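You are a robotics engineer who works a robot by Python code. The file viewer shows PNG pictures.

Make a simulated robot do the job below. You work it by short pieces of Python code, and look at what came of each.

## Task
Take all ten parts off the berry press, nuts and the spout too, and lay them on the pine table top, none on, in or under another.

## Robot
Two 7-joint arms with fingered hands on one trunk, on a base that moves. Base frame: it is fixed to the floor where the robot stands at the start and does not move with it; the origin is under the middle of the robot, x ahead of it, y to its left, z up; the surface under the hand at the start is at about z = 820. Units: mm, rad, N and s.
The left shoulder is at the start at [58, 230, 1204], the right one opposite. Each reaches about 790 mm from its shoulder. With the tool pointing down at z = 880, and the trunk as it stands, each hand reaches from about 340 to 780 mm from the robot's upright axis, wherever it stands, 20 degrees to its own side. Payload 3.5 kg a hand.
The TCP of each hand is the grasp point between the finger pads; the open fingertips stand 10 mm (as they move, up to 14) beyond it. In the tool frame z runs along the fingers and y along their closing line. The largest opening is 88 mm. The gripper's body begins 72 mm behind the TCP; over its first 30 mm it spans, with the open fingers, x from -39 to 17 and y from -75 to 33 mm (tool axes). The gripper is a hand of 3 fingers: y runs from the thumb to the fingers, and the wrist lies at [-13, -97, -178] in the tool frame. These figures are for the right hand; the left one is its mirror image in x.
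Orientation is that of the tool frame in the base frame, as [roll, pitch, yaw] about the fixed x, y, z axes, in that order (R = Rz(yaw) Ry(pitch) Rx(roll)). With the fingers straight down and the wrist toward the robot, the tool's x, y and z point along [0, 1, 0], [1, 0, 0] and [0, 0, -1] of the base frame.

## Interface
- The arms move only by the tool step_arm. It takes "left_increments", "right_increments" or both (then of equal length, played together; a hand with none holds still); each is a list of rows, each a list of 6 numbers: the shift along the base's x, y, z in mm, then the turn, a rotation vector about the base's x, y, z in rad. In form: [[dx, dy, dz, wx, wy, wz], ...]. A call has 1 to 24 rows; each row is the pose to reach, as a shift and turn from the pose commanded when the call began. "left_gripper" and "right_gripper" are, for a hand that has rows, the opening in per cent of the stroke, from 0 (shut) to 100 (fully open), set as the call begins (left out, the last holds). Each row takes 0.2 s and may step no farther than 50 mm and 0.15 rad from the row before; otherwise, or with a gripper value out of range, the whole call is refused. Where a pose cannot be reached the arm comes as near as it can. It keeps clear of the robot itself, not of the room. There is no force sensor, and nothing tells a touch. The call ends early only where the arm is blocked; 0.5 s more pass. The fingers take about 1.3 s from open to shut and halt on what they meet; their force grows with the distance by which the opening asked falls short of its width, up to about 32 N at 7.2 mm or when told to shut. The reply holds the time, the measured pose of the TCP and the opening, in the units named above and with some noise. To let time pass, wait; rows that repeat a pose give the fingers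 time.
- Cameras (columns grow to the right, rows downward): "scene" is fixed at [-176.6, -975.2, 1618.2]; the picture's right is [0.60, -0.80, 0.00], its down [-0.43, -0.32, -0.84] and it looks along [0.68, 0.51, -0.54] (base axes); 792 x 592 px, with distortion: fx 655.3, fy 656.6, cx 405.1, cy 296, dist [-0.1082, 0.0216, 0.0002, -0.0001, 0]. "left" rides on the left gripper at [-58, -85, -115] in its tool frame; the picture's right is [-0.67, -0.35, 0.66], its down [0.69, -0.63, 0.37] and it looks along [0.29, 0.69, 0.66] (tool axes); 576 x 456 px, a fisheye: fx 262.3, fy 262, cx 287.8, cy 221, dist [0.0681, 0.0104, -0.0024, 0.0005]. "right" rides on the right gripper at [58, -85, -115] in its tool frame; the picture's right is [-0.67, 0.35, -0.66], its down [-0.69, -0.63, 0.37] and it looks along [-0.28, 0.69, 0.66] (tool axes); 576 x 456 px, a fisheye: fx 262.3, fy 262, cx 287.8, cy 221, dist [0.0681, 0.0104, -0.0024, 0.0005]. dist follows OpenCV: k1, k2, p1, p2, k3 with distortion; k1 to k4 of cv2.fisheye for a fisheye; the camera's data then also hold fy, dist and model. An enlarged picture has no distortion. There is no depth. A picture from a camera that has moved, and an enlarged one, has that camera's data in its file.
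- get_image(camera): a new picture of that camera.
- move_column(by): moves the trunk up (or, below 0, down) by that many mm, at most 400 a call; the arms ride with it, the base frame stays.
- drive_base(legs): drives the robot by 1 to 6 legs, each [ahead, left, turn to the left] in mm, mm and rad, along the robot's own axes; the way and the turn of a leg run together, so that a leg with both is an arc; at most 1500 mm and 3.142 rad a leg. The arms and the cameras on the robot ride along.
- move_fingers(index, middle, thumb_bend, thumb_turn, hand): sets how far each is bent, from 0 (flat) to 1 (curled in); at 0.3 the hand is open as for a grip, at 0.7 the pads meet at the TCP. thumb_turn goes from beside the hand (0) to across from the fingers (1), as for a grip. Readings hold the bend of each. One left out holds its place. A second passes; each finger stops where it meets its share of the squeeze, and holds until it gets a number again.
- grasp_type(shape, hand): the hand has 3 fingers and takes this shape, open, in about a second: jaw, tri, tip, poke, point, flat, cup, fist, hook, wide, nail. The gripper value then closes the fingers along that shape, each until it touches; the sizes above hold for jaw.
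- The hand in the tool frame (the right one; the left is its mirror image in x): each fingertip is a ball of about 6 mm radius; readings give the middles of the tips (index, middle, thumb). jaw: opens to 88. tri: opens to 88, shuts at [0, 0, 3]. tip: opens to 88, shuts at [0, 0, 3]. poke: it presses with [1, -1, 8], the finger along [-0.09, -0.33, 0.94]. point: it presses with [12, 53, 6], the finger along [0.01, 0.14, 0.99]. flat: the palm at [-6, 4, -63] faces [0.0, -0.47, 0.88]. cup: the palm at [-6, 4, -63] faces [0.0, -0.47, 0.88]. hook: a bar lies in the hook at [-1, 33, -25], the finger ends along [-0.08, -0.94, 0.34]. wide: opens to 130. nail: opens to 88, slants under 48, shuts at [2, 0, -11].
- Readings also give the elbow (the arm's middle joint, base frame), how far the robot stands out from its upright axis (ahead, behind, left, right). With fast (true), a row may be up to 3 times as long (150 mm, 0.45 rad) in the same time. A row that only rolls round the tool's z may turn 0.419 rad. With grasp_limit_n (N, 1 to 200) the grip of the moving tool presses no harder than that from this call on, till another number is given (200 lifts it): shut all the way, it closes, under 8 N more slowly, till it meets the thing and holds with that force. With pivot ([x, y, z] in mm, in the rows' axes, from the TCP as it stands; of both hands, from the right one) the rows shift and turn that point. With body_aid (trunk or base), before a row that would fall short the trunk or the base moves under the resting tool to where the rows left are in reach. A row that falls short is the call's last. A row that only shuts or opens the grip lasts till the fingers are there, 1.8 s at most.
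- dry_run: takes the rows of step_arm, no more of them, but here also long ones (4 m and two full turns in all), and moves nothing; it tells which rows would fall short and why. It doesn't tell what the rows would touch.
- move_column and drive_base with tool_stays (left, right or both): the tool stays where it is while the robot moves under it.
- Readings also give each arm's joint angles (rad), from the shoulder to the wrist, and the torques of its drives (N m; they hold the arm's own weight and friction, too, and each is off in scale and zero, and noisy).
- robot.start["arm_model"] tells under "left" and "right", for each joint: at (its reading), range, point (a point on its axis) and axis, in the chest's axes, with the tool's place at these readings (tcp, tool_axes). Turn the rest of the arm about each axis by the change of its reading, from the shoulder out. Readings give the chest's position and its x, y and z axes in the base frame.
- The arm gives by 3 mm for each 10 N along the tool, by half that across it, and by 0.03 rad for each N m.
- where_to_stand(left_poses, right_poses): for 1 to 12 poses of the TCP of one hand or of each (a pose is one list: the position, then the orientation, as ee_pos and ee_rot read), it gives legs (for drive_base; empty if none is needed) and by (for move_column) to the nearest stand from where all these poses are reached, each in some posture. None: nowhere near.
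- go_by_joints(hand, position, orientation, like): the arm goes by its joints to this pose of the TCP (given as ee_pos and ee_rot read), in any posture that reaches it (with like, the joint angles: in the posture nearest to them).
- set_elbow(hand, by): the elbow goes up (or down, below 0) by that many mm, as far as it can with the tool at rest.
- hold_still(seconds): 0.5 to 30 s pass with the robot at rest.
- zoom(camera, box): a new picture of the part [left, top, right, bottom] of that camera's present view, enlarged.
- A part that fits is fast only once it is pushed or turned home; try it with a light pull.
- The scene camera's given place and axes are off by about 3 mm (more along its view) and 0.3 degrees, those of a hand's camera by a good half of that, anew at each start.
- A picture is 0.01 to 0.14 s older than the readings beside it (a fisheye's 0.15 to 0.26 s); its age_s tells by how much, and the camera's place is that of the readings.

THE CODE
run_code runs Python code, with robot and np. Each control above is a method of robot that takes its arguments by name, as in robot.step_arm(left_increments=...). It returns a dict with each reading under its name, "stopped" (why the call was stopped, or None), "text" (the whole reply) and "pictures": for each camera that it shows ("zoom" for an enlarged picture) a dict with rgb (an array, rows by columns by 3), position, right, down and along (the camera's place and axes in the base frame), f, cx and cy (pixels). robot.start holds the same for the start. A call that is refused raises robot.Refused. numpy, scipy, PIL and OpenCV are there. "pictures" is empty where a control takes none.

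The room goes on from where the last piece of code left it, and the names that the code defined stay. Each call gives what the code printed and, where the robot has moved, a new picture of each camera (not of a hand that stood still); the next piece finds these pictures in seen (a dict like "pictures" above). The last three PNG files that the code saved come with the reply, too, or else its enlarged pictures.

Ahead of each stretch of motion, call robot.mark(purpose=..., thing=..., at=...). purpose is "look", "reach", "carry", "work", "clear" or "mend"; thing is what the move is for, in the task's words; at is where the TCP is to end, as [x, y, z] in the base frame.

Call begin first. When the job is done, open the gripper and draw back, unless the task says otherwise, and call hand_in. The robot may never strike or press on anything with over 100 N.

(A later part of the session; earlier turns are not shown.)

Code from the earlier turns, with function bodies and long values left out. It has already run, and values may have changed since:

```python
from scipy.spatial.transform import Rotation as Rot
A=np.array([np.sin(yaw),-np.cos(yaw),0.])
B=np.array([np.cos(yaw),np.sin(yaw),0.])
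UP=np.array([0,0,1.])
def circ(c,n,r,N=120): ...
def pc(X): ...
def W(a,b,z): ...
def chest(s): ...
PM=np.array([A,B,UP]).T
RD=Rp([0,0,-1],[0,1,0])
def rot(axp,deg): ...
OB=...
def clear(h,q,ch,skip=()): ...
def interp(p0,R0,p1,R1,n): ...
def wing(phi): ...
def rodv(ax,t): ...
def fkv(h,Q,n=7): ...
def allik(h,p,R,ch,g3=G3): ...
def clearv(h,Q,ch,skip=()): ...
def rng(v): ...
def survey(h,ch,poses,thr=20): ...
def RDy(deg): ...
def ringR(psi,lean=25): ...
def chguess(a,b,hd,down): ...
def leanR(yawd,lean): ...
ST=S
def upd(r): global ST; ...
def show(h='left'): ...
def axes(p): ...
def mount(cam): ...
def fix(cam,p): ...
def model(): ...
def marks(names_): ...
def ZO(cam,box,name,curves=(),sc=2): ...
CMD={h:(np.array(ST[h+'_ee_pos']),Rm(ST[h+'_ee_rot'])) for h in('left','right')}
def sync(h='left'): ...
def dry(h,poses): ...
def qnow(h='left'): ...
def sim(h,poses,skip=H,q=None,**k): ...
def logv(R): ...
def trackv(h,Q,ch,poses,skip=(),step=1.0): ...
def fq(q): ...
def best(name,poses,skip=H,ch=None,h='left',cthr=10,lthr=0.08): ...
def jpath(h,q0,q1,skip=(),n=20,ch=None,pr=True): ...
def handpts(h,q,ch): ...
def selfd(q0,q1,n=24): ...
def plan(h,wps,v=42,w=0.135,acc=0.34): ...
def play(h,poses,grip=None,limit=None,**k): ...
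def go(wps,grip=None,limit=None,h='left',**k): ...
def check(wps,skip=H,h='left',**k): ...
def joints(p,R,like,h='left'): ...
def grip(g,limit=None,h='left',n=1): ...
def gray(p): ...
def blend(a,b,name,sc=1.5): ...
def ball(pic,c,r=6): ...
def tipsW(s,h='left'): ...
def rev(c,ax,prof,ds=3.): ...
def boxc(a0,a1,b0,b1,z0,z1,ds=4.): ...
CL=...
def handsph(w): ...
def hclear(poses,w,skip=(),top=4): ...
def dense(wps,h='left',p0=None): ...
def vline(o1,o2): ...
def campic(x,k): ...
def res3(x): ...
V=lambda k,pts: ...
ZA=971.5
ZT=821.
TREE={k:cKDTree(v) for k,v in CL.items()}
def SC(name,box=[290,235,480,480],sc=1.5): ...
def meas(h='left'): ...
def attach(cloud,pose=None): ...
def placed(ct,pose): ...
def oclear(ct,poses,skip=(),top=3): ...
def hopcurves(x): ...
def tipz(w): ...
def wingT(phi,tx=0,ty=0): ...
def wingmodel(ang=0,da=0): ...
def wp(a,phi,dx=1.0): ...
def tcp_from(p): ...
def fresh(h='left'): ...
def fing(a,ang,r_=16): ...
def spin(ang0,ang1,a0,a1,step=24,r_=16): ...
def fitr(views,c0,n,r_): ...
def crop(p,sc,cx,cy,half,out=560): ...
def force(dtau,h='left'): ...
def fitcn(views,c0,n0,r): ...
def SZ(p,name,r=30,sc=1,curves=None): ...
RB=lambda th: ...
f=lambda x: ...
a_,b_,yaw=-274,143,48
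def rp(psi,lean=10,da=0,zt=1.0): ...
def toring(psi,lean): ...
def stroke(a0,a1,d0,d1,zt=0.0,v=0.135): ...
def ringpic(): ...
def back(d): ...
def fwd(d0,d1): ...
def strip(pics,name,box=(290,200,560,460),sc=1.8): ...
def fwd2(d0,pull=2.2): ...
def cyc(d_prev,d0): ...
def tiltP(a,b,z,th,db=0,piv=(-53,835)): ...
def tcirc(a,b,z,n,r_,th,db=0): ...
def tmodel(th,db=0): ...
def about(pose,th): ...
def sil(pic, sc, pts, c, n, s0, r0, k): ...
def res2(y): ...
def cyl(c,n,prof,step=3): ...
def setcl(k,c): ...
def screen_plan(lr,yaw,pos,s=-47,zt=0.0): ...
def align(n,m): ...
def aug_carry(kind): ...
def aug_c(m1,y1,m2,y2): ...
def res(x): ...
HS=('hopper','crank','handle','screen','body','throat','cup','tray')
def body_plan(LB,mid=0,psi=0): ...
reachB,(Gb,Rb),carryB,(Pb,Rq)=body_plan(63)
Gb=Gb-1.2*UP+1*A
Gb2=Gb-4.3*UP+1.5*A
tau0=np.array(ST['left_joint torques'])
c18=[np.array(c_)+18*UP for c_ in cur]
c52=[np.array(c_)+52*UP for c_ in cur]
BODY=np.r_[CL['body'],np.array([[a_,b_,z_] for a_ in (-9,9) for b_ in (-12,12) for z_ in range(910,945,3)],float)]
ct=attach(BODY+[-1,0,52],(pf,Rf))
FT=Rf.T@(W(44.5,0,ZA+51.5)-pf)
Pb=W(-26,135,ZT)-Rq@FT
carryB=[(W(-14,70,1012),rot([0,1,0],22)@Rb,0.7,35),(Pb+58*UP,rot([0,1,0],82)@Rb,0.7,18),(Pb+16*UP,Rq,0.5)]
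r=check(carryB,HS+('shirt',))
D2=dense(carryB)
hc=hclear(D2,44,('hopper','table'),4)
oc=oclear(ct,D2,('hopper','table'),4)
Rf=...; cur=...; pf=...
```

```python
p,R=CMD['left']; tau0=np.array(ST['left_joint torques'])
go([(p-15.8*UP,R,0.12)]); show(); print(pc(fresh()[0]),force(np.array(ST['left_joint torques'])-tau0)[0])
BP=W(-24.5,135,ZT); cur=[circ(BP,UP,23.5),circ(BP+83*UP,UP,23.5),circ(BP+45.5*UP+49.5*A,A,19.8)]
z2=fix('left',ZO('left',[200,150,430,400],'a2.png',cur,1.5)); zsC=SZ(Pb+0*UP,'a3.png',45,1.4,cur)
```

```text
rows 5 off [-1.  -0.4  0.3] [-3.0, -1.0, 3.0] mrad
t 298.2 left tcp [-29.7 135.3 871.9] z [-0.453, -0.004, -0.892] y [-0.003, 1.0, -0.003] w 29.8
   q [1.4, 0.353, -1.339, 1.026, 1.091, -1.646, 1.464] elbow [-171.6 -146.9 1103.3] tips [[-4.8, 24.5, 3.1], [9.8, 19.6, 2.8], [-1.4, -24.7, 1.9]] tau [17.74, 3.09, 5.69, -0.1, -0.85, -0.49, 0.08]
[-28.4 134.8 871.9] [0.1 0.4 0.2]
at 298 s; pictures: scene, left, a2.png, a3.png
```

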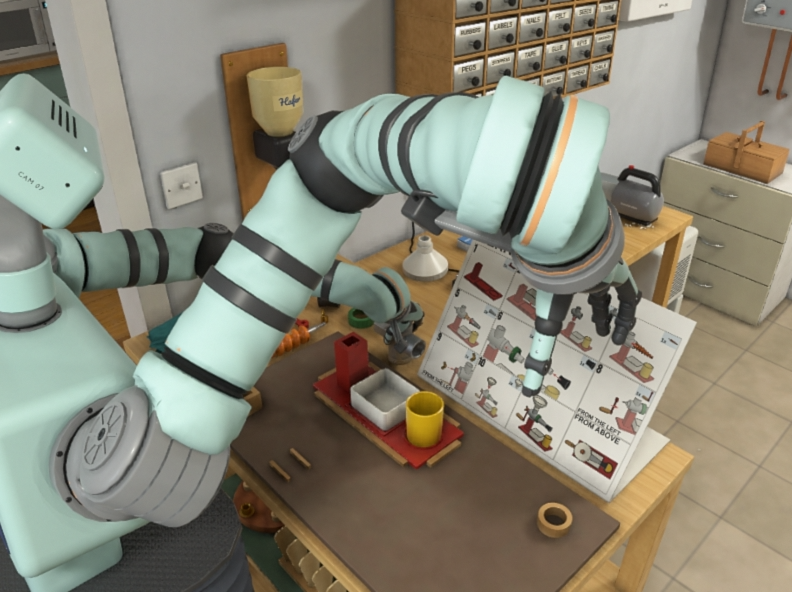

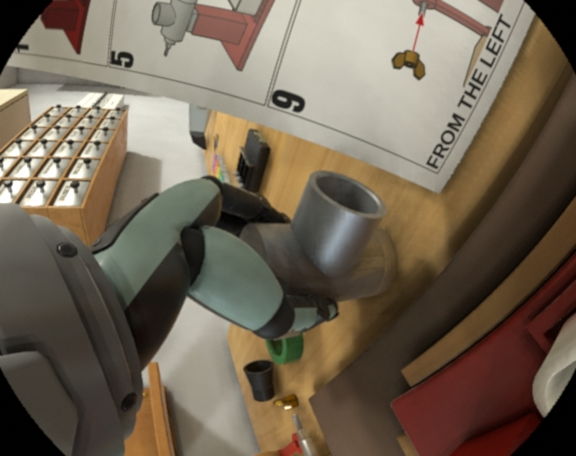

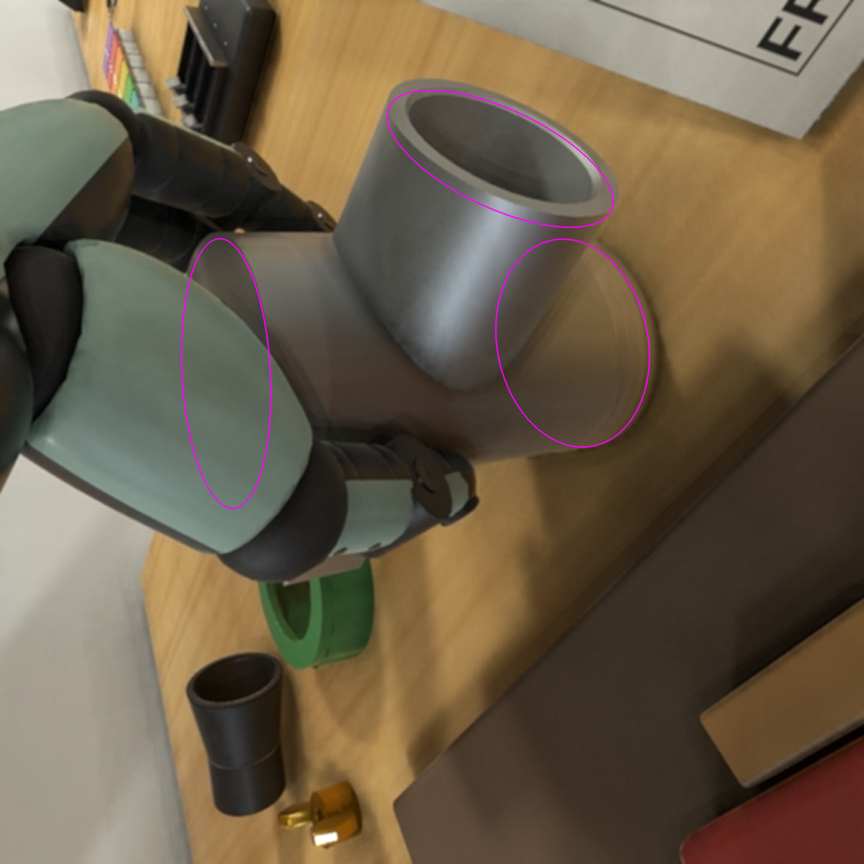

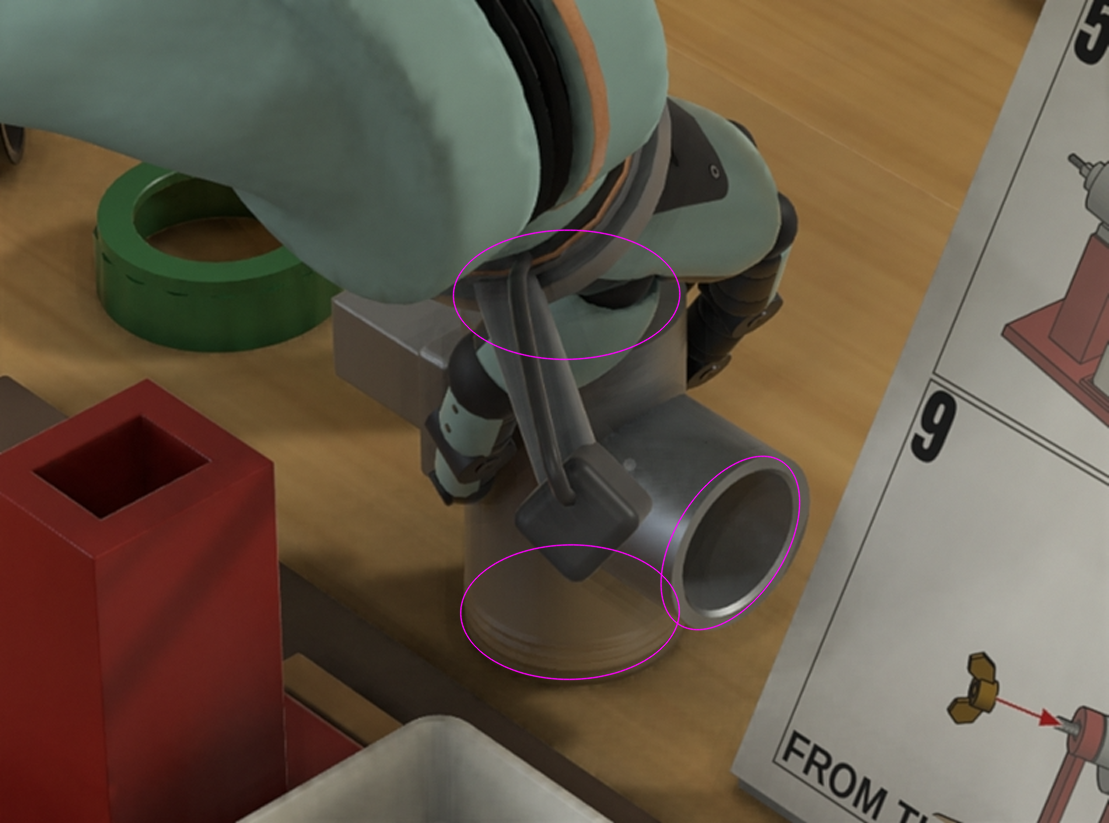

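```python
robot.mark(purpose='clear',thing='body',at=(Pb+80*UP).tolist())
grip(72)
setcl('body',placed(ct,(CMD['left'][0]+1.5*A+1.5*UP,CMD['left'][1])))
z2=fix('left',ZO('left',[200,150,430,400],'a2.png',cur,1.3)); zsC=SZ(W(130,0,885),'a3.png',48,1.4,tmodel(0)[1:2]+tmodel(0)[-2:])
print(pc(chest(ST)[0]),np.round(PM.T@chest(ST)[1],3).tolist()); print(CL['cup'].min(0),CL['cup'].max(0),CL['tray'].min(0),CL['tray'].max(0))
for pos in ((-135,262,872),(-20,252,850),(181,0,898),(88,0,875)):
    print(pos,robot.where_to_stand(left_poses=[list(map(float,W(*pos)))+list(map(float,Rot.from_matrix(RD).as_euler('xyz')))])['text'][:200])
```

```text
rows 1 off [ 0.2 -1.1  1.3] [-3.0, -1.0, 3.0] mrad
   width 62.7 tips [[-4.3, 38.0, 3.2], [9.1, 37.0, 2.7], [0.5, -39.0, 2.0]]
[  63.8 -497.5 1174. ] [[0.007, -1.0, 0.002], [0.993, 0.007, 0.116], [-0.116, 0.001, 0.993]]
[151.5 -29.5 847. ] [210.5  29.5 916. ] [ 43. -40. 847.] [134.  40. 887.]
(-135, 262, 872) legs: []
by: -200.0
(-20, 252, 850) legs: [[-75.0, 0.0, 0.0], [0.0, 0.0, -0.524]]
by: -200.0
(181, 0, 898) legs: []
by: -100.0
(88, 0, 875) legs: []
by: 0.0
at 300 s; pictures: scene, left, a2.png, a3.png
```

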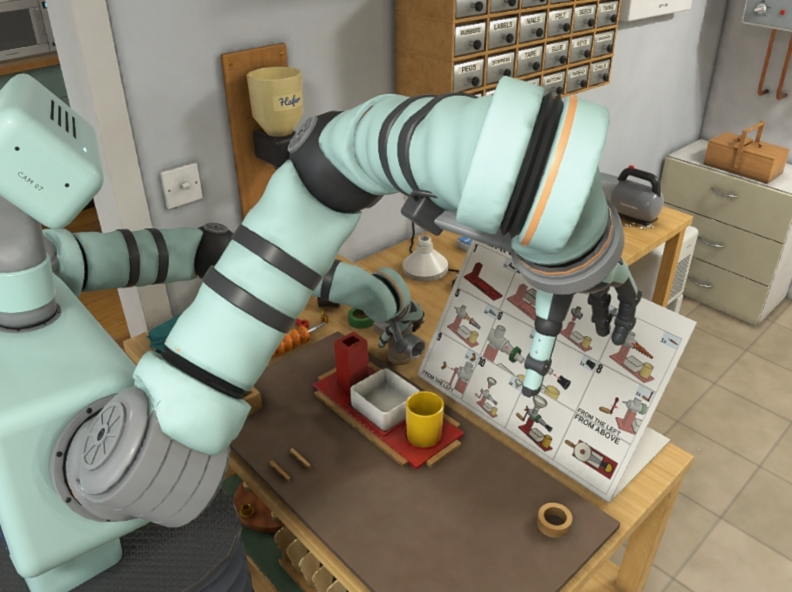

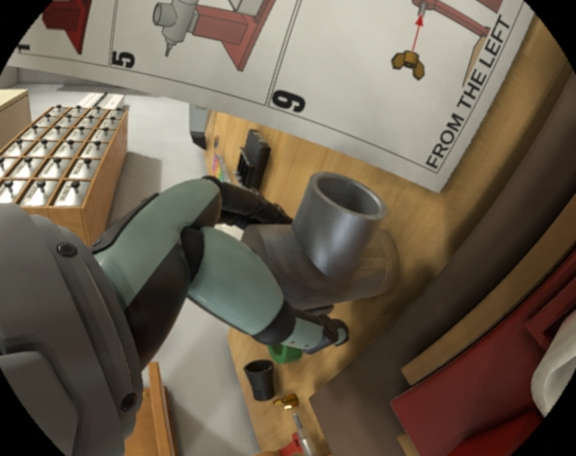

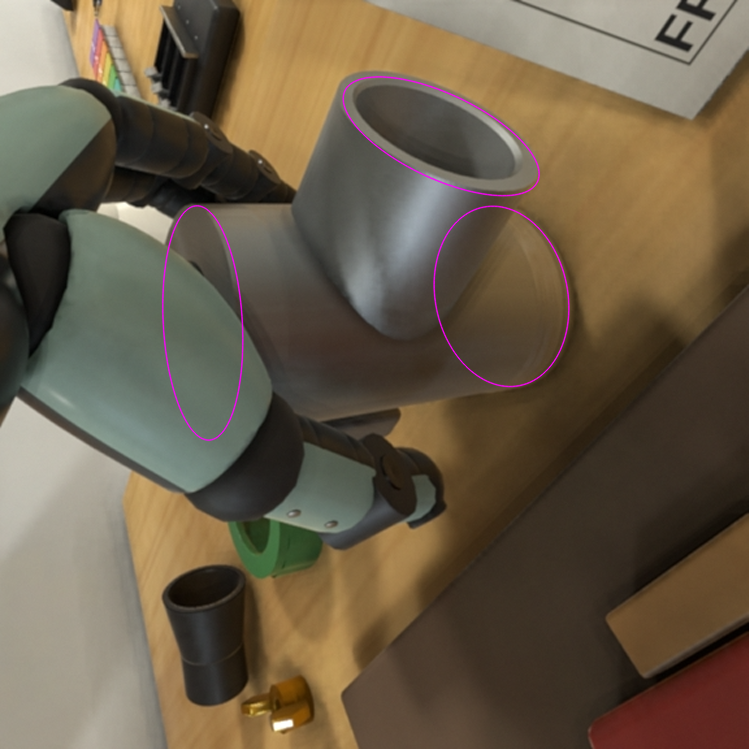

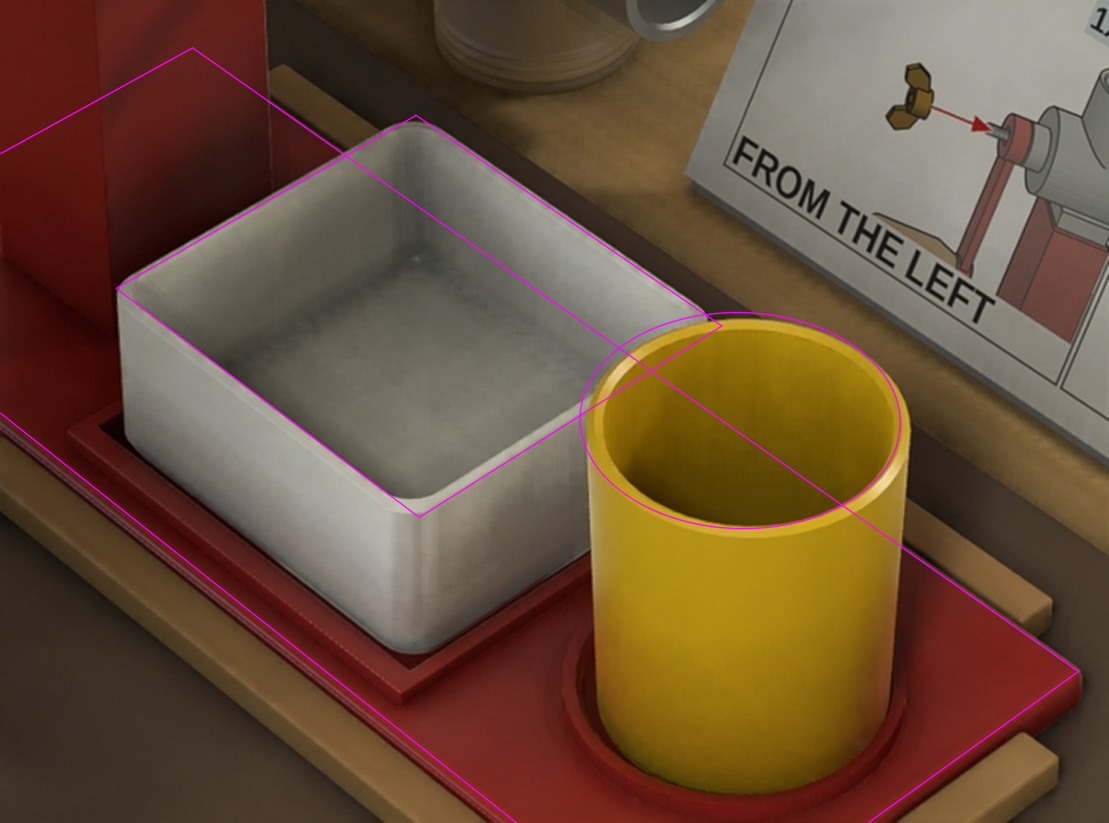

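```python
print(pc(chguess(63,-505,0,0)[0]),np.round(PM.T@chguess(63,-505,0,0)[1],3).tolist())
hd0=np.arctan2(chest(ST)[1][1,0],chest(ST)[1][0,0])-yaw; print(hd0)
HS=('hopper','crank','handle','screen','body','throat','cup','tray')
Gc=W(181,0,898); Pc=W(-138,260,ZT+52.5); Gt=W(88.5,0,874); Pt=W(-22,250,ZT+28.5)
def seq(down):
    p,R=CMD['left']
    w1=[(p+75*UP,R,0.6,25),(W(70,60,1015),ringR(0,12),1,50),(Gc+(down+0)*UP,RD,0.8)]
    w2=[(Gc+30*UP,RD,0.4,10),(W(120,40,1010),RD,0.8,50),(W(-110,130,1010),RD,0.8,50),(Pc+70*UP,RD,0.8,25),(Pc,RD,0.3),(Pc+75*UP,RD,0.7,25),(W(-60,130,990),RD,1,40),(Gt+95*UP,RD,1,30),(Gt,RD,0.4),
        (Gt+90*UP,RD,0.6,30),(W(-30,100,1000),RD,0.8,40),(W(-25,240,960),RD,0.8,25),(Pt,RD,0.4)]
    return w1,w2
for down in (90,120,150,180):
    w1,w2=seq(down); r1=trackv('left',qnow(),chest(ST),[CMD['left']]+dense(w1),HS); q=r1['h'][0,-1]
    for d in np.linspace(0,down,8)[1:]:
        ch=chguess(63,-505,hd0,d); r_=trackv('left',q,ch,[(Gc+(down-d)*UP,RD)]*4,HS); q=r_['h'][0,-1]
    D2=dense(w2,p0=(Gc,RD)); r=trackv('left',q,ch,[(Gc,RD)]+D2,HS); cm=min(clear('left',x,ch,HS) for x in r['h'][0,::3])
    print(down,'e %.0f %.0f lim %.2f'%(r1['e'][0],r['e'][0],r['l'][0]),cm,fq(q),'min q4 %.2f'%r['h'][0,:,3].min(),fq(r['h'][0,-1]))
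```

```text
[  69.1 -508.5 1174. ] [[0.862, 0.497, 0.099], [-0.494, 0.868, -0.057], [-0.114, 0.0, 0.994]]
-48.1810870777151
90 e 0 0 lim 0.56 (14, 'cam', 'sheet3') [1.7 0.2 -1.2 1.6 1.5 -2.1 2.3] min q4 0.82 [1.5 0.4 -0.8 0.8 1.1 -1.3 1.1]
120 e 0 0 lim 0.51 (14, 'cam', 'sheet3') [1.8 0.3 -1.2 1.7 1.7 -2.2 2.4] min q4 1.00 [1.5 0.5 -0.8 1.0 1.1 -1.5 1.2]
150 e 0 0 lim 0.44 (14, 'cam', 'sheet3') [1.9 0.3 -1.2 1.7 1.8 -2.3 2.5] min q4 1.13 [1.5 0.5 -0.7 1.1 1.1 -1.7 1.2]
180 e 0 0 lim 0.37 (14, 'cam', 'sheet3') [2.0 0.3 -1.2 1.8 1.9 -2.3 2.6] min q4 1.20 [1.5 0.5 -0.6 1.2 1.2 -1.8 1.3]
at 300 s; pictures: none, as the robot has not moved
```

```python
yaw=np.arctan2(B[1],B[0]); print(yaw)
Gc=W(181.3,0,898); p,R=CMD['left']
w1=[(p+72*UP,R,0.6,22),(W(70,62,1020),ringR(0,12),1,50),(Gc+156*UP,RD,0.8)]
r=check(w1,HS); hc=hclear(dense(w1),64,('hopper','table'),4); print(hc)
if r['e'][0]<2 and hc[0][0][0]>=4:
    robot.mark(purpose='reach',thing='cup',at=Gc.tolist())
    go(w1); show()
    upd(robot.move_column(by=-120)); print(ST['text'][:1400]); show(); print(pc(fresh()[0]),pc(chest(ST)[0]),np.round(PM.T@chest(ST)[1],3).tolist())
    cur=[circ(W(181.3,0,915.5),UP,29.7)]+tmodel(0)[-2:]
    z2=fix('left',ZO('left',[220,180,440,400],'a2.png',cur,1.5)); zsC=SZ(W(150,0,920),'a3.png',55,1.3,cur)
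```

```text
-0.17453292519943295
rows 12 e 0 lim 0.64 vmax 0.05 (28, 'wrist', 'column') [1.7 0.2 -1.1 1.4 1.6 -2.1 2.1] | every row is in reach
[((6, 'thumb', 0), 'body'), ((23, 'index', 0), 'sheet2'), ((26, 'index', 0), 'sheet3'), ((32, 'wrist7', 0), 'base')]
rows 12 off [-0.9  1.2  2.8] [-2.0, 2.0, 1.0] mrad
t 302.4 left tcp [ 180.4    1.2 1056.8] z [-0.002, -0.002, -1.0] y [-0.001, 1.0, -0.002] w 62.4
   q [1.695, 0.244, -1.105, 1.433, 1.585, -2.066, 2.135] elbow [-112.5 -141.  1189.5] tips [[-5.1, 36.6, 2.8], [9.1, 37.0, 2.7], [0.5, -39.0, 2.0]] tau [15.08, 2.92, 6.15, -0.31, -0.6, -0.33, 0.09]
time: 304.4
left_ee_pos: [458.9, -527.5, 936.1]
left_ee_rot: [3.141, -0.004, 1.397]
left_grip_width: 62.4
left_shape: jaw
left_bend: [0.41, 0.41, 0.42, 0.99]
left_fingertips: [[-5.1, 36.6, 2.8], [9.1, 37.0, 2.7], [0.5, -39.0, 2.0]]
left_joint angles: [2.128, 0.4, -1.379, 1.63, 1.812, -1.901, 2.321]
left_joint torques: [13.67, 3.42, 6.11, -2.8, -0.58, -0.28, 0.02]
left_elbow: [413.7, -215.1, 1136.7]
right_ee_pos: [202.3, -839.0, 1194.0]
right_ee_rot: [-3.141, -0.002, 1.389]
right_grip_width: 87.6
right_shape: jaw
right_bend: [0.3, 0.3, 0.3, 0.97]
right_fingertips: [[5.6, 49.1, 2.2], [-8.9, 50.1, 3.2], [0.2, -50.3, 1.1]]
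right_joint angles: [2.695, 0.449, 1.26, 1.801, 0.208, 2.578, 0.311]
right_joint torques: [5.76, -3.23, -4.35, -4.19, 0.29, 0.22, -0.08]
right_elbow: [242.6, -593.7, 1297.3]
trunk travel left (down, up): [-130.0, 325.0]
robot x, y, heading: [-17.5, -325.1, -0.182]
stands out: [565.0, 237.0, 298.0, 534.0]
chest position: [39.5, -334.3, 1040.6]
chest axes: [[0.9441, -0.1726, -0.281], [0.1802, 0.9836, 0.0011], [0.2762, -0.0517, 0.9597]]
t 304.4 left tcp [181.   -1.3 936.1] z [-0.004, 0.001, -1.0] y [-0.001, 1.0, 0.001] w 62.4
   q [2.128, 0.4, -1.379, 1.63, 1.812, -1.901, 2.321] elbow [-118.8 -100.  1136.7] tips [[-5.1, 36.6, 2.8], [9.1, 37.0, 2.7], [0.5, -39.0, 2.0]] tau [13.67, 3.42, 6.11, -2.8, -0.58, -0.28, 0.02]
[180.9  -1.1 939. ] [  63.6 -447.8 1040.6] [[0.006, -1.0, 0.003], [0.96, 0.007, 0.281], [-0.281, 0.001, 0.96]]
at 304 s; pictures: scene, right, left, a2.png, a3.png
```

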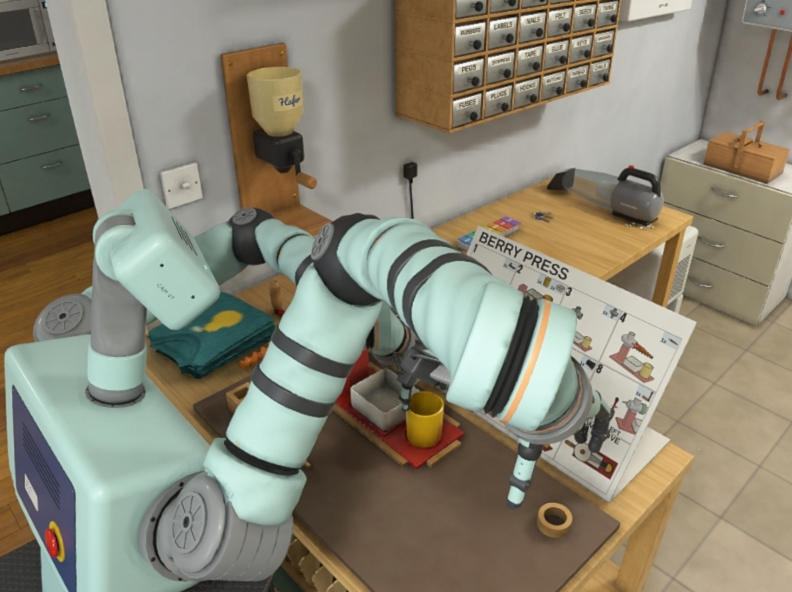

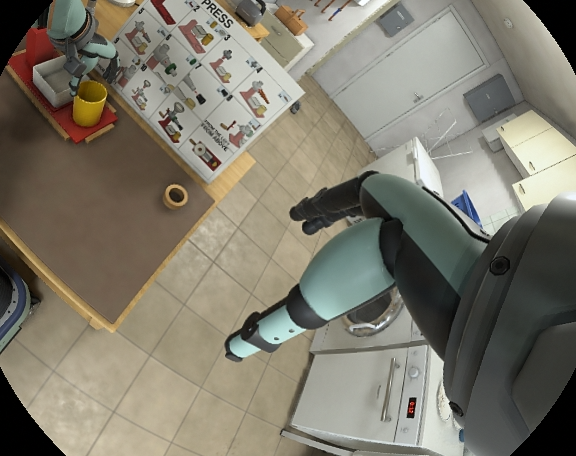

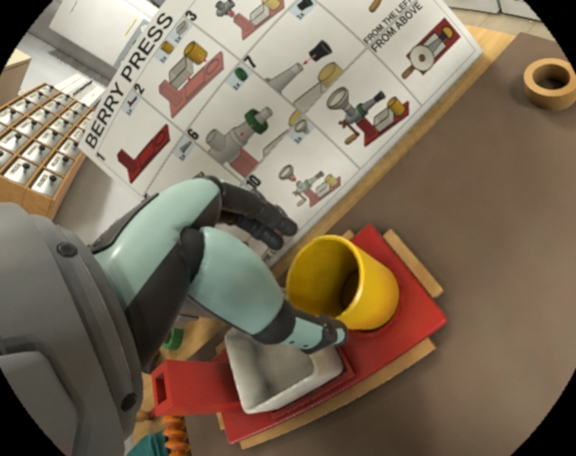

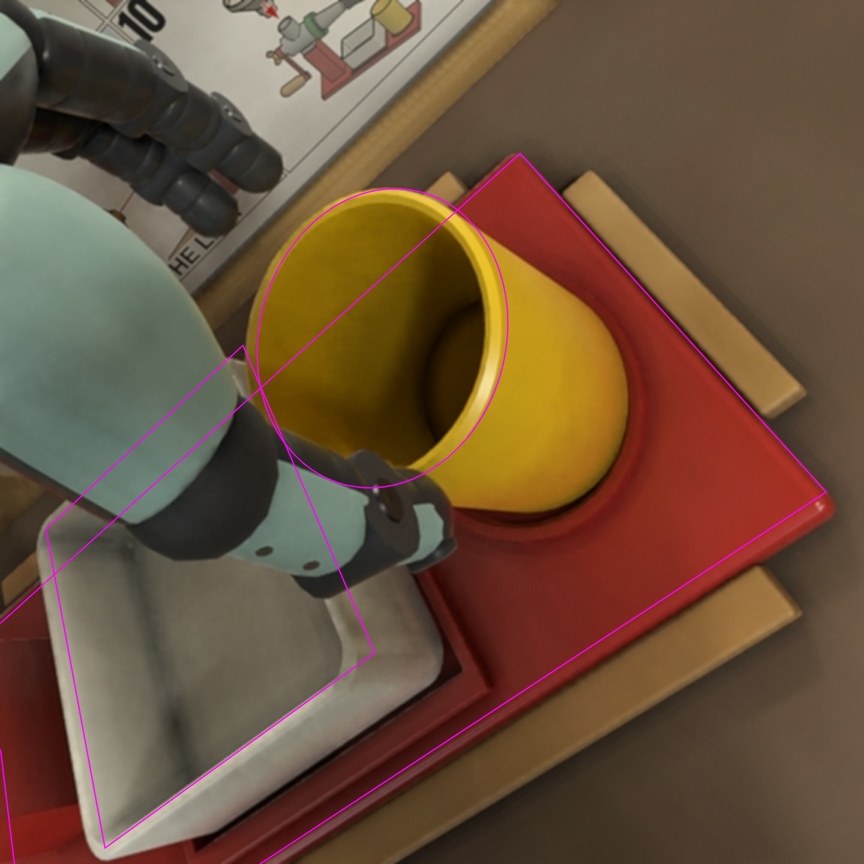

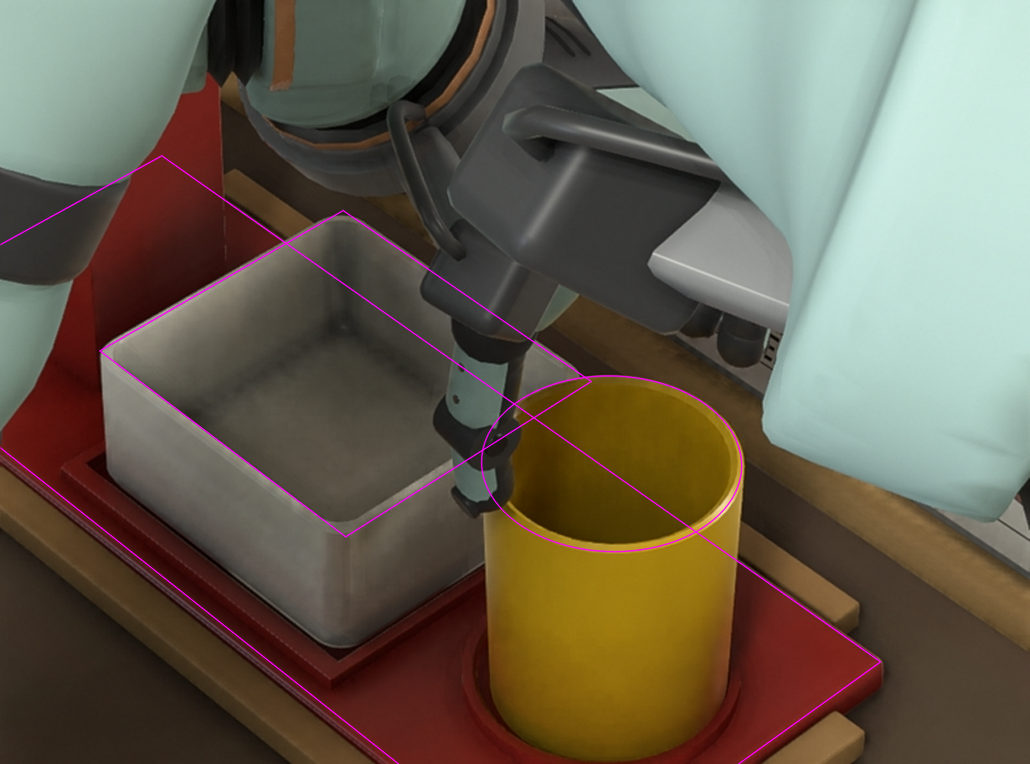

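```python
CMD['left']=(W(181.3,-0.7,935.0),RD); Gc=W(181.0,0.3,897.5)
go([(Gc+14*UP,RD,0.25,2),(Gc,RD,0.25)],grip=86); show(); print(pc(fresh()[0]))
z1=fix('left',ZO('left',[220,160,440,400],'a1.png',cur,1.2)); ctc=attach(CL['cup'],fresh())
grip(0,14); show()
z2=fix('left',ZO('left',[220,160,440,400],'a2.png',cur,1.5)); zsC=SZ(W(170,0,900),'a3.png',45,1.3,cur)
```

```text
rows 5 off [-0.2  0.5  1. ] [-2.0, 4.0, 1.0] mrad
t 305.7 left tcp [180.8   0.8 898.5] z [-0.004, -0.002, -1.0] y [-0.001, 1.0, -0.002] w 74.3
   q [2.061, 0.379, -1.419, 1.644, 1.723, -1.861, 2.34] elbow [-119.5  -94.3 1112.8] tips [[-5.0, 43.0, 3.8], [8.5, 44.2, 2.9], [-0.1, -45.2, 2.3]] tau [14.4, 3.27, 6.47, -2.01, -0.54, -0.33, 0.05]
[180.6   1.  899.6]
rows 1 off [-0.2  0.4  1.2] [-2.0, 4.0, 1.0] mrad
   width 53.6 tips [[-5.2, 32.6, 2.8], [8.3, 31.7, 3.4], [-0.2, -32.7, 3.5]]
t 307.0 left tcp [180.8   0.7 898.7] z [-0.004, -0.002, -1.0] y [-0.001, 1.0, -0.002] w 53.6
   q [2.061, 0.379, -1.419, 1.644, 1.723, -1.861, 2.34] elbow [-119.5  -94.3 1112.8] tips [[-5.2, 32.6, 2.8], [8.3, 31.7, 3.4], [-0.2, -32.7, 3.5]] tau [13.96, 3.18, 6.48, -2.02, -0.66, -0.36, 0.07]
at 307 s; pictures: scene, left, a1.png, a2.png, a3.png
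```

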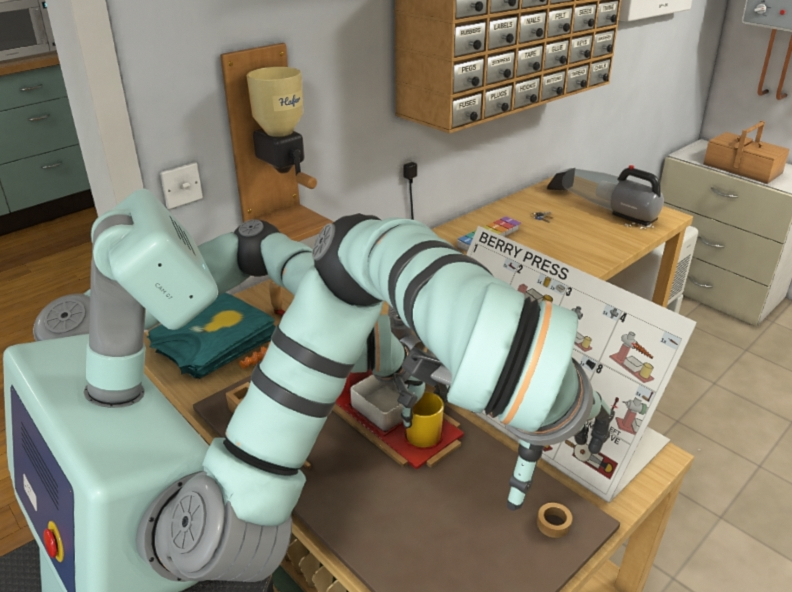

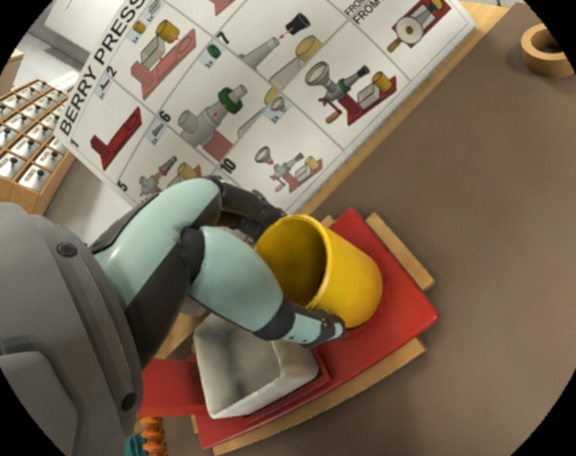

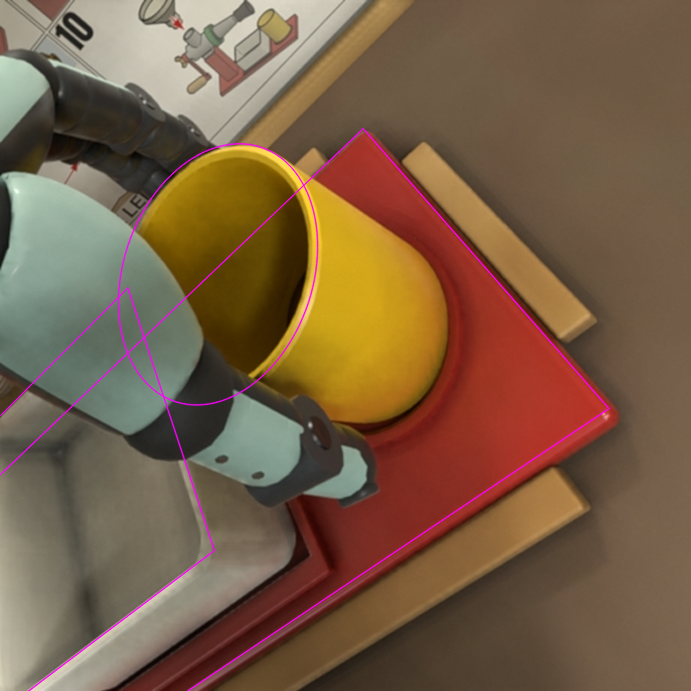

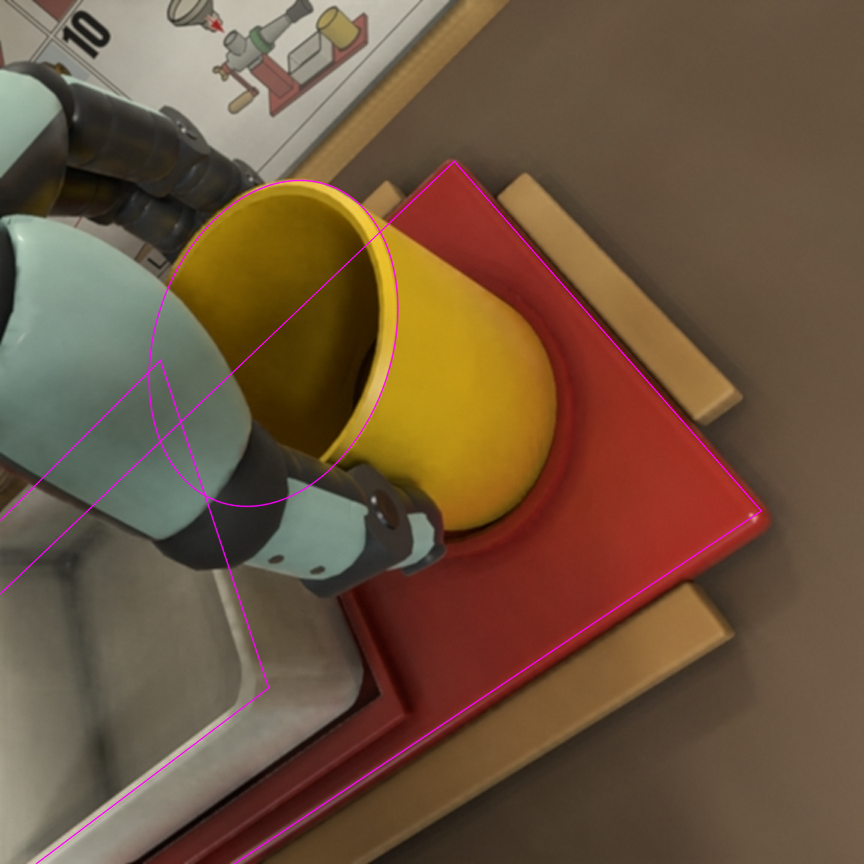

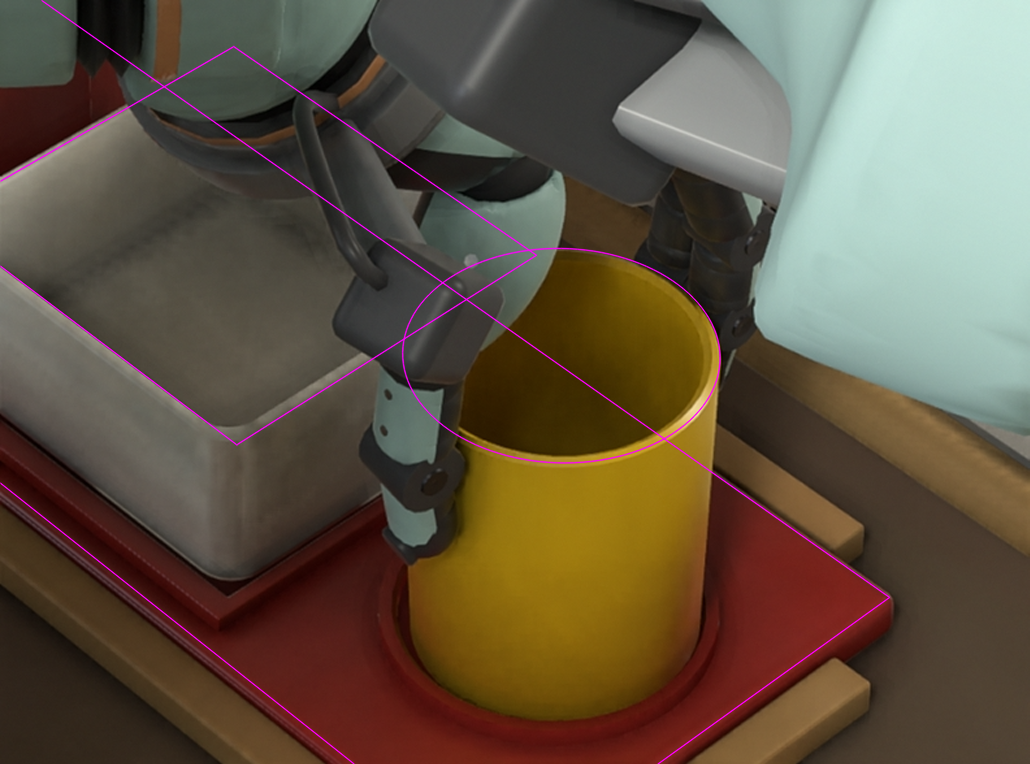

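```python
import inspect
show()
print(list(CL.keys()), list(TREE.keys()))
print(HS)
print(OB if len(str(OB))<3000 else str(OB)[:3000])
```

```text
t 307.0 left tcp [180.8   0.7 898.7] z [-0.004, -0.002, -1.0] y [-0.001, 1.0, -0.002] w 53.6
   q [2.061, 0.379, -1.419, 1.644, 1.723, -1.861, 2.34] elbow [-119.5  -94.3 1112.8] tips [[-5.2, 32.6, 2.8], [8.3, 31.7, 3.4], [-0.2, -32.7, 3.5]] tau [13.96, 3.18, 6.48, -2.02, -0.66, -0.36, 0.07]
['hopper', 'body', 'ring', 'screen', 'spout', 'wing', 'crank', 'base', 'tray', 'cup', 'auger'] ['base', 'tray', 'cup', 'wing', 'crank', 'spout', 'screen', 'ring', 'auger', 'body']
('hopper', 'crank', 'handle', 'screen', 'body', 'throat', 'cup', 'tray')
{'table': (-452, 509, -249, 308, 700, 821), 'mat': (-159, 499, -238, 90, 820, 835), 'shirt': (-415, -210, -205, 15, 820, 853), 'wall': (-620, -456, -196, 1500, 0, 2500), 'switch': (-480, -452, -90, 10, 1050, 1140), 'shelf': (-470, -323, 76, 222, 965, 982), 'mill': (-450, -325, 80, 215, 1060, 1400), 'millcrank': (-400, -292, 130, 170, 1080, 1170), 'base': (-50, 222, -55, 55, 835, 848), 'column': (-20, 20, -21, 21, 845, 941), 'body': (-52, 54, -29, 29, 941, 1000), 'throat': (-20, 20, -20, 20, 990, 1021), 'screen': (54, 172, -21, 21, 949, 992), 'tray': (43, 134, -41, 41, 845, 887), 'cup': (149, 210, -30, 30, 845, 916), 'crank': (-64, -51, -12, 12, 875, 983), 'handle': (-129, -62, -12, 12, 873, 898), 'block': (-108, -64, -204, -155, 835, 871), 'sheet0': (40, 464, 122.0, 144.0, 820, 854), 'sheet1': (40, 464, 140.4, 162.4, 853, 887), 'sheet2': (40, 464, 158.8, 180.8, 886, 920), 'sheet3': (40, 464, 177.2, 199.2, 919, 953), 'sheet4': (40, 464, 195.6, 217.6, 952, 986), 'sheet5': (40, 464, 214.0, 236.0, 985, 1019), 'sheet6': (40, 464, 232.39999999999998, 254.39999999999998, 1018, 1052), 'sheet7': (40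, 464, 250.79999999999998, 272.79999999999995, 1051, 1085)}
at 307 s; pictures: none, as the robot has not moved
```

```python
import types
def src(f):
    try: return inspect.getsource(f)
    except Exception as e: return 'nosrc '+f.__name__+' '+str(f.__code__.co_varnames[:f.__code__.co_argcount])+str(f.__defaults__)
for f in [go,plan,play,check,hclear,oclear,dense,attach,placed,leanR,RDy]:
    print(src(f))
print(pc(CMD['left'][0]))
Pc=W(-138,260,ZT+52.5)
wps=[(W(181,0.3,935),RD,20,8),(W(120,40,1015),RD),(W(-110,130,1015),RD),(W(-138,260,990),RD),(W(-138,260,ZT+52.5+15),RD,30,5)]
check(wps,HS)
ds=dense(wps)
print(hclear(ds,54,skip=('cup',)))
print(oclear(ctc,ds,skip=('cup',)))
```

```text
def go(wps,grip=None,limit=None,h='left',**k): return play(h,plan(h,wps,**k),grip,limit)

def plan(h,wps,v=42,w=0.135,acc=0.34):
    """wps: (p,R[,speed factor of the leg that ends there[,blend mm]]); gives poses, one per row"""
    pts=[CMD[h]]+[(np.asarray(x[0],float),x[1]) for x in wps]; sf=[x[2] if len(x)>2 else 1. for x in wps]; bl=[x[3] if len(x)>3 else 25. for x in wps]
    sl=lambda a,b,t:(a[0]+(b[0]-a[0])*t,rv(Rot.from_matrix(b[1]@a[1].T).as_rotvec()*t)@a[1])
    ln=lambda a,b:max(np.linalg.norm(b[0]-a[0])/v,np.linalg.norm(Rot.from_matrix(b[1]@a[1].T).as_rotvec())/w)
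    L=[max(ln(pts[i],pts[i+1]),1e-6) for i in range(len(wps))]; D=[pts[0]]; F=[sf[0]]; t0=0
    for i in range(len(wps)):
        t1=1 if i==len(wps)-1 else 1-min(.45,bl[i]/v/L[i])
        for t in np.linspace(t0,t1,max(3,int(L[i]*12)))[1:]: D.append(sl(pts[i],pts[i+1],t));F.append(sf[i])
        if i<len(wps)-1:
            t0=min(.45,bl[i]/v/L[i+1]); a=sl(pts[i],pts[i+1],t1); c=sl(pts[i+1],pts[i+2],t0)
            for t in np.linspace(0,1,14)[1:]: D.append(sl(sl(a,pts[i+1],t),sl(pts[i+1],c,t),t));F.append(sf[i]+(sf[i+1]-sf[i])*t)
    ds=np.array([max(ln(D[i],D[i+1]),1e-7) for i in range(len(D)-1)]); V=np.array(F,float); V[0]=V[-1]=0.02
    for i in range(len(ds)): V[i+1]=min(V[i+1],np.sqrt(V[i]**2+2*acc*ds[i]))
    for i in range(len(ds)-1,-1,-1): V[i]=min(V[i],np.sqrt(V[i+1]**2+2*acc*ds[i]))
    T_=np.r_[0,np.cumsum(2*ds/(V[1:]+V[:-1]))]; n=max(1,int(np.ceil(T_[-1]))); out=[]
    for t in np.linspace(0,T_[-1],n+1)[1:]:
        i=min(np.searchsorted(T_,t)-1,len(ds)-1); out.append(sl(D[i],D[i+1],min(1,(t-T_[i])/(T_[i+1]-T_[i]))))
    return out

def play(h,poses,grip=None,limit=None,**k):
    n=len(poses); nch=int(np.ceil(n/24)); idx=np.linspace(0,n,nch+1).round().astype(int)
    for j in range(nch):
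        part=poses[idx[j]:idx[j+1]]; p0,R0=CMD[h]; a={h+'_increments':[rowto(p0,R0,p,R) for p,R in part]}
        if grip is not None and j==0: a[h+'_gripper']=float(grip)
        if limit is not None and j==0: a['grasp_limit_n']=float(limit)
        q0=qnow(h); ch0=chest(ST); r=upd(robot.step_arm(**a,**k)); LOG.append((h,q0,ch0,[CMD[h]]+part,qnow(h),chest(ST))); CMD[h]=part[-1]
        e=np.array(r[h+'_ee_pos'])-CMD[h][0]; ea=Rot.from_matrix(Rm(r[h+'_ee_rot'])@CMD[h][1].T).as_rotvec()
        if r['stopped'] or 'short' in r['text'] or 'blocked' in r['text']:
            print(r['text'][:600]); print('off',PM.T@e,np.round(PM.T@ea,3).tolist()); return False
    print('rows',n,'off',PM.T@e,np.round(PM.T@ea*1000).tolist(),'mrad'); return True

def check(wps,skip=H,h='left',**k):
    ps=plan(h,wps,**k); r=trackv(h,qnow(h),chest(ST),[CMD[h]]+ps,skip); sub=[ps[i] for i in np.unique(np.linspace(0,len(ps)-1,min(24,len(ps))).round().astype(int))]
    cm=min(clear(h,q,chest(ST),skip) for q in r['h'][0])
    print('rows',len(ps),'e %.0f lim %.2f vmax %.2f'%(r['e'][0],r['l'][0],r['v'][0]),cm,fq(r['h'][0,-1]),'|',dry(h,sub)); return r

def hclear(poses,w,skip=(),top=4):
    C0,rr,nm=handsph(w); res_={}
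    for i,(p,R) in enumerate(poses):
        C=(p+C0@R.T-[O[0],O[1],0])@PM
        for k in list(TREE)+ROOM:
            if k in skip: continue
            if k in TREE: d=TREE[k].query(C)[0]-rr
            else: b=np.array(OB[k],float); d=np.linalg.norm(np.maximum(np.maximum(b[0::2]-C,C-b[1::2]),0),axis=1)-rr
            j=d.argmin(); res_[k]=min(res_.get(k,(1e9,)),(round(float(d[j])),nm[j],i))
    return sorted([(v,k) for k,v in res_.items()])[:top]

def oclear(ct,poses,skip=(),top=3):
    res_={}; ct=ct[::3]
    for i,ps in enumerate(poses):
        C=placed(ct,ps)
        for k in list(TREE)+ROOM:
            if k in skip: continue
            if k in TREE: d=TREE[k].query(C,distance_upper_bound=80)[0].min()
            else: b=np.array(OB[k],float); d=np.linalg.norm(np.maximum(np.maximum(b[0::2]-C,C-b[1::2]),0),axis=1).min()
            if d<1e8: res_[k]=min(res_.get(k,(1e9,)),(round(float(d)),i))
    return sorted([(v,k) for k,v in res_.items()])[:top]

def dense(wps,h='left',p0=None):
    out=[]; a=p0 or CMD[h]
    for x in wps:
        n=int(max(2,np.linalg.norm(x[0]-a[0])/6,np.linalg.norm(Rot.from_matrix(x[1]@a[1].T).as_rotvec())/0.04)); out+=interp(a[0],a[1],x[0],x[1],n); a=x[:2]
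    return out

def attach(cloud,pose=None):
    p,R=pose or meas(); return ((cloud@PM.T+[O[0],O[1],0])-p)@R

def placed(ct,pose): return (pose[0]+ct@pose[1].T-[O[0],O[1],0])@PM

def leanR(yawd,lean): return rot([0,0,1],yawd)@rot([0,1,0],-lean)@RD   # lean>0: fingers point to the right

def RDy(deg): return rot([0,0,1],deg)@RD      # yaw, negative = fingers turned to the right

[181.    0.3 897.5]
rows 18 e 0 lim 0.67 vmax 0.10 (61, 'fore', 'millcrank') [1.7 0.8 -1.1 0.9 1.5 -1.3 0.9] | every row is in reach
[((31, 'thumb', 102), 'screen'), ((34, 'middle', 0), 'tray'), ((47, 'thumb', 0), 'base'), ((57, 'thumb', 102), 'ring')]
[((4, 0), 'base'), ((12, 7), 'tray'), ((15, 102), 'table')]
at 307 s; pictures: scene
```

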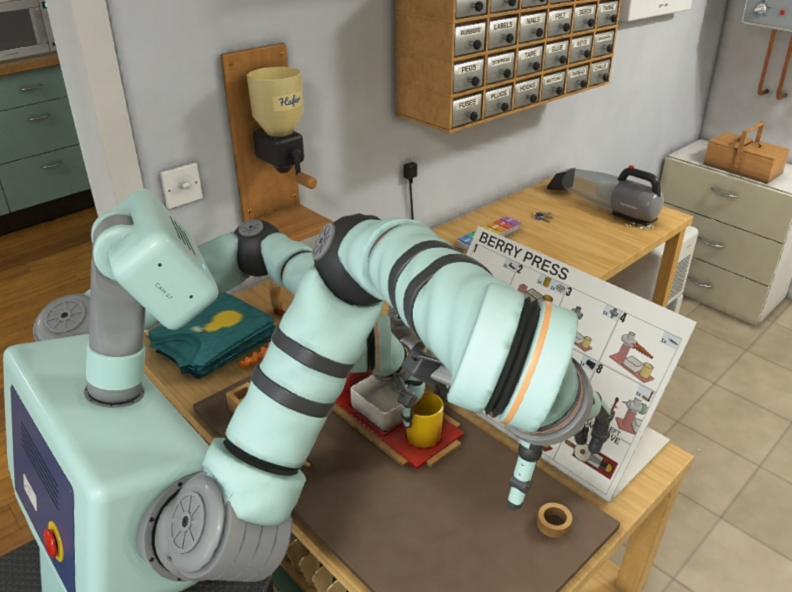

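```python
robot.mark(purpose='carry',thing='cup',at=[float(x) for x in Pc])
wps=[(W(181,0.3,945),RD,0.5,14),(W(120,40,1012),RD,0.9,40),(W(-95,135,1012),RD,0.9,40),(W(-138,260,995),RD,0.8,30),(W(-138,260,ZT+52.5+16),RD,0.6,5)]
ps=plan('left',wps)
print(len(ps)); print(hclear(ps,54,skip=('cup',))); print(oclear(ctc,dense(wps),skip=('cup',),top=6))
ok=play('left',ps)
show()
p,R=fresh(); print(pc(p))
```

```text
21
[((31, 'thumb', 20), 'screen'), ((35, 'middle', 0), 'tray'), ((48, 'thumb', 0), 'base'), ((58, 'thumb', 20), 'ring')]
[((5, 0), 'base'), ((16, 100), 'table'), ((17, 0), 'mat'), ((17, 7), 'tray'), ((29, 100), 'screen'), ((40, 45), 'body')]
rows 21 off [-0.4  0.1 -2.3] [-2.0, 4.0, 1.0] mrad
t 312.0 left tcp [-138.4  260.1  887.2] z [-0.004, -0.002, -1.0] y [-0.001, 1.0, -0.002] w 50.2
   q [1.656, 0.775, -1.054, 0.953, 1.47, -1.33, 0.955] elbow [-264.6 -100.8 1042. ] tips [[-5.2, 32.3, 2.7], [8.4, 30.8, 3.9], [0.0, -31.5, 2.9]] tau [17.93, 3.72, 5.54, -0.32, -0.32, 0.02, 0.05]
[-138.6  259.5  889.7]
at 312 s; pictures: scene, left
```

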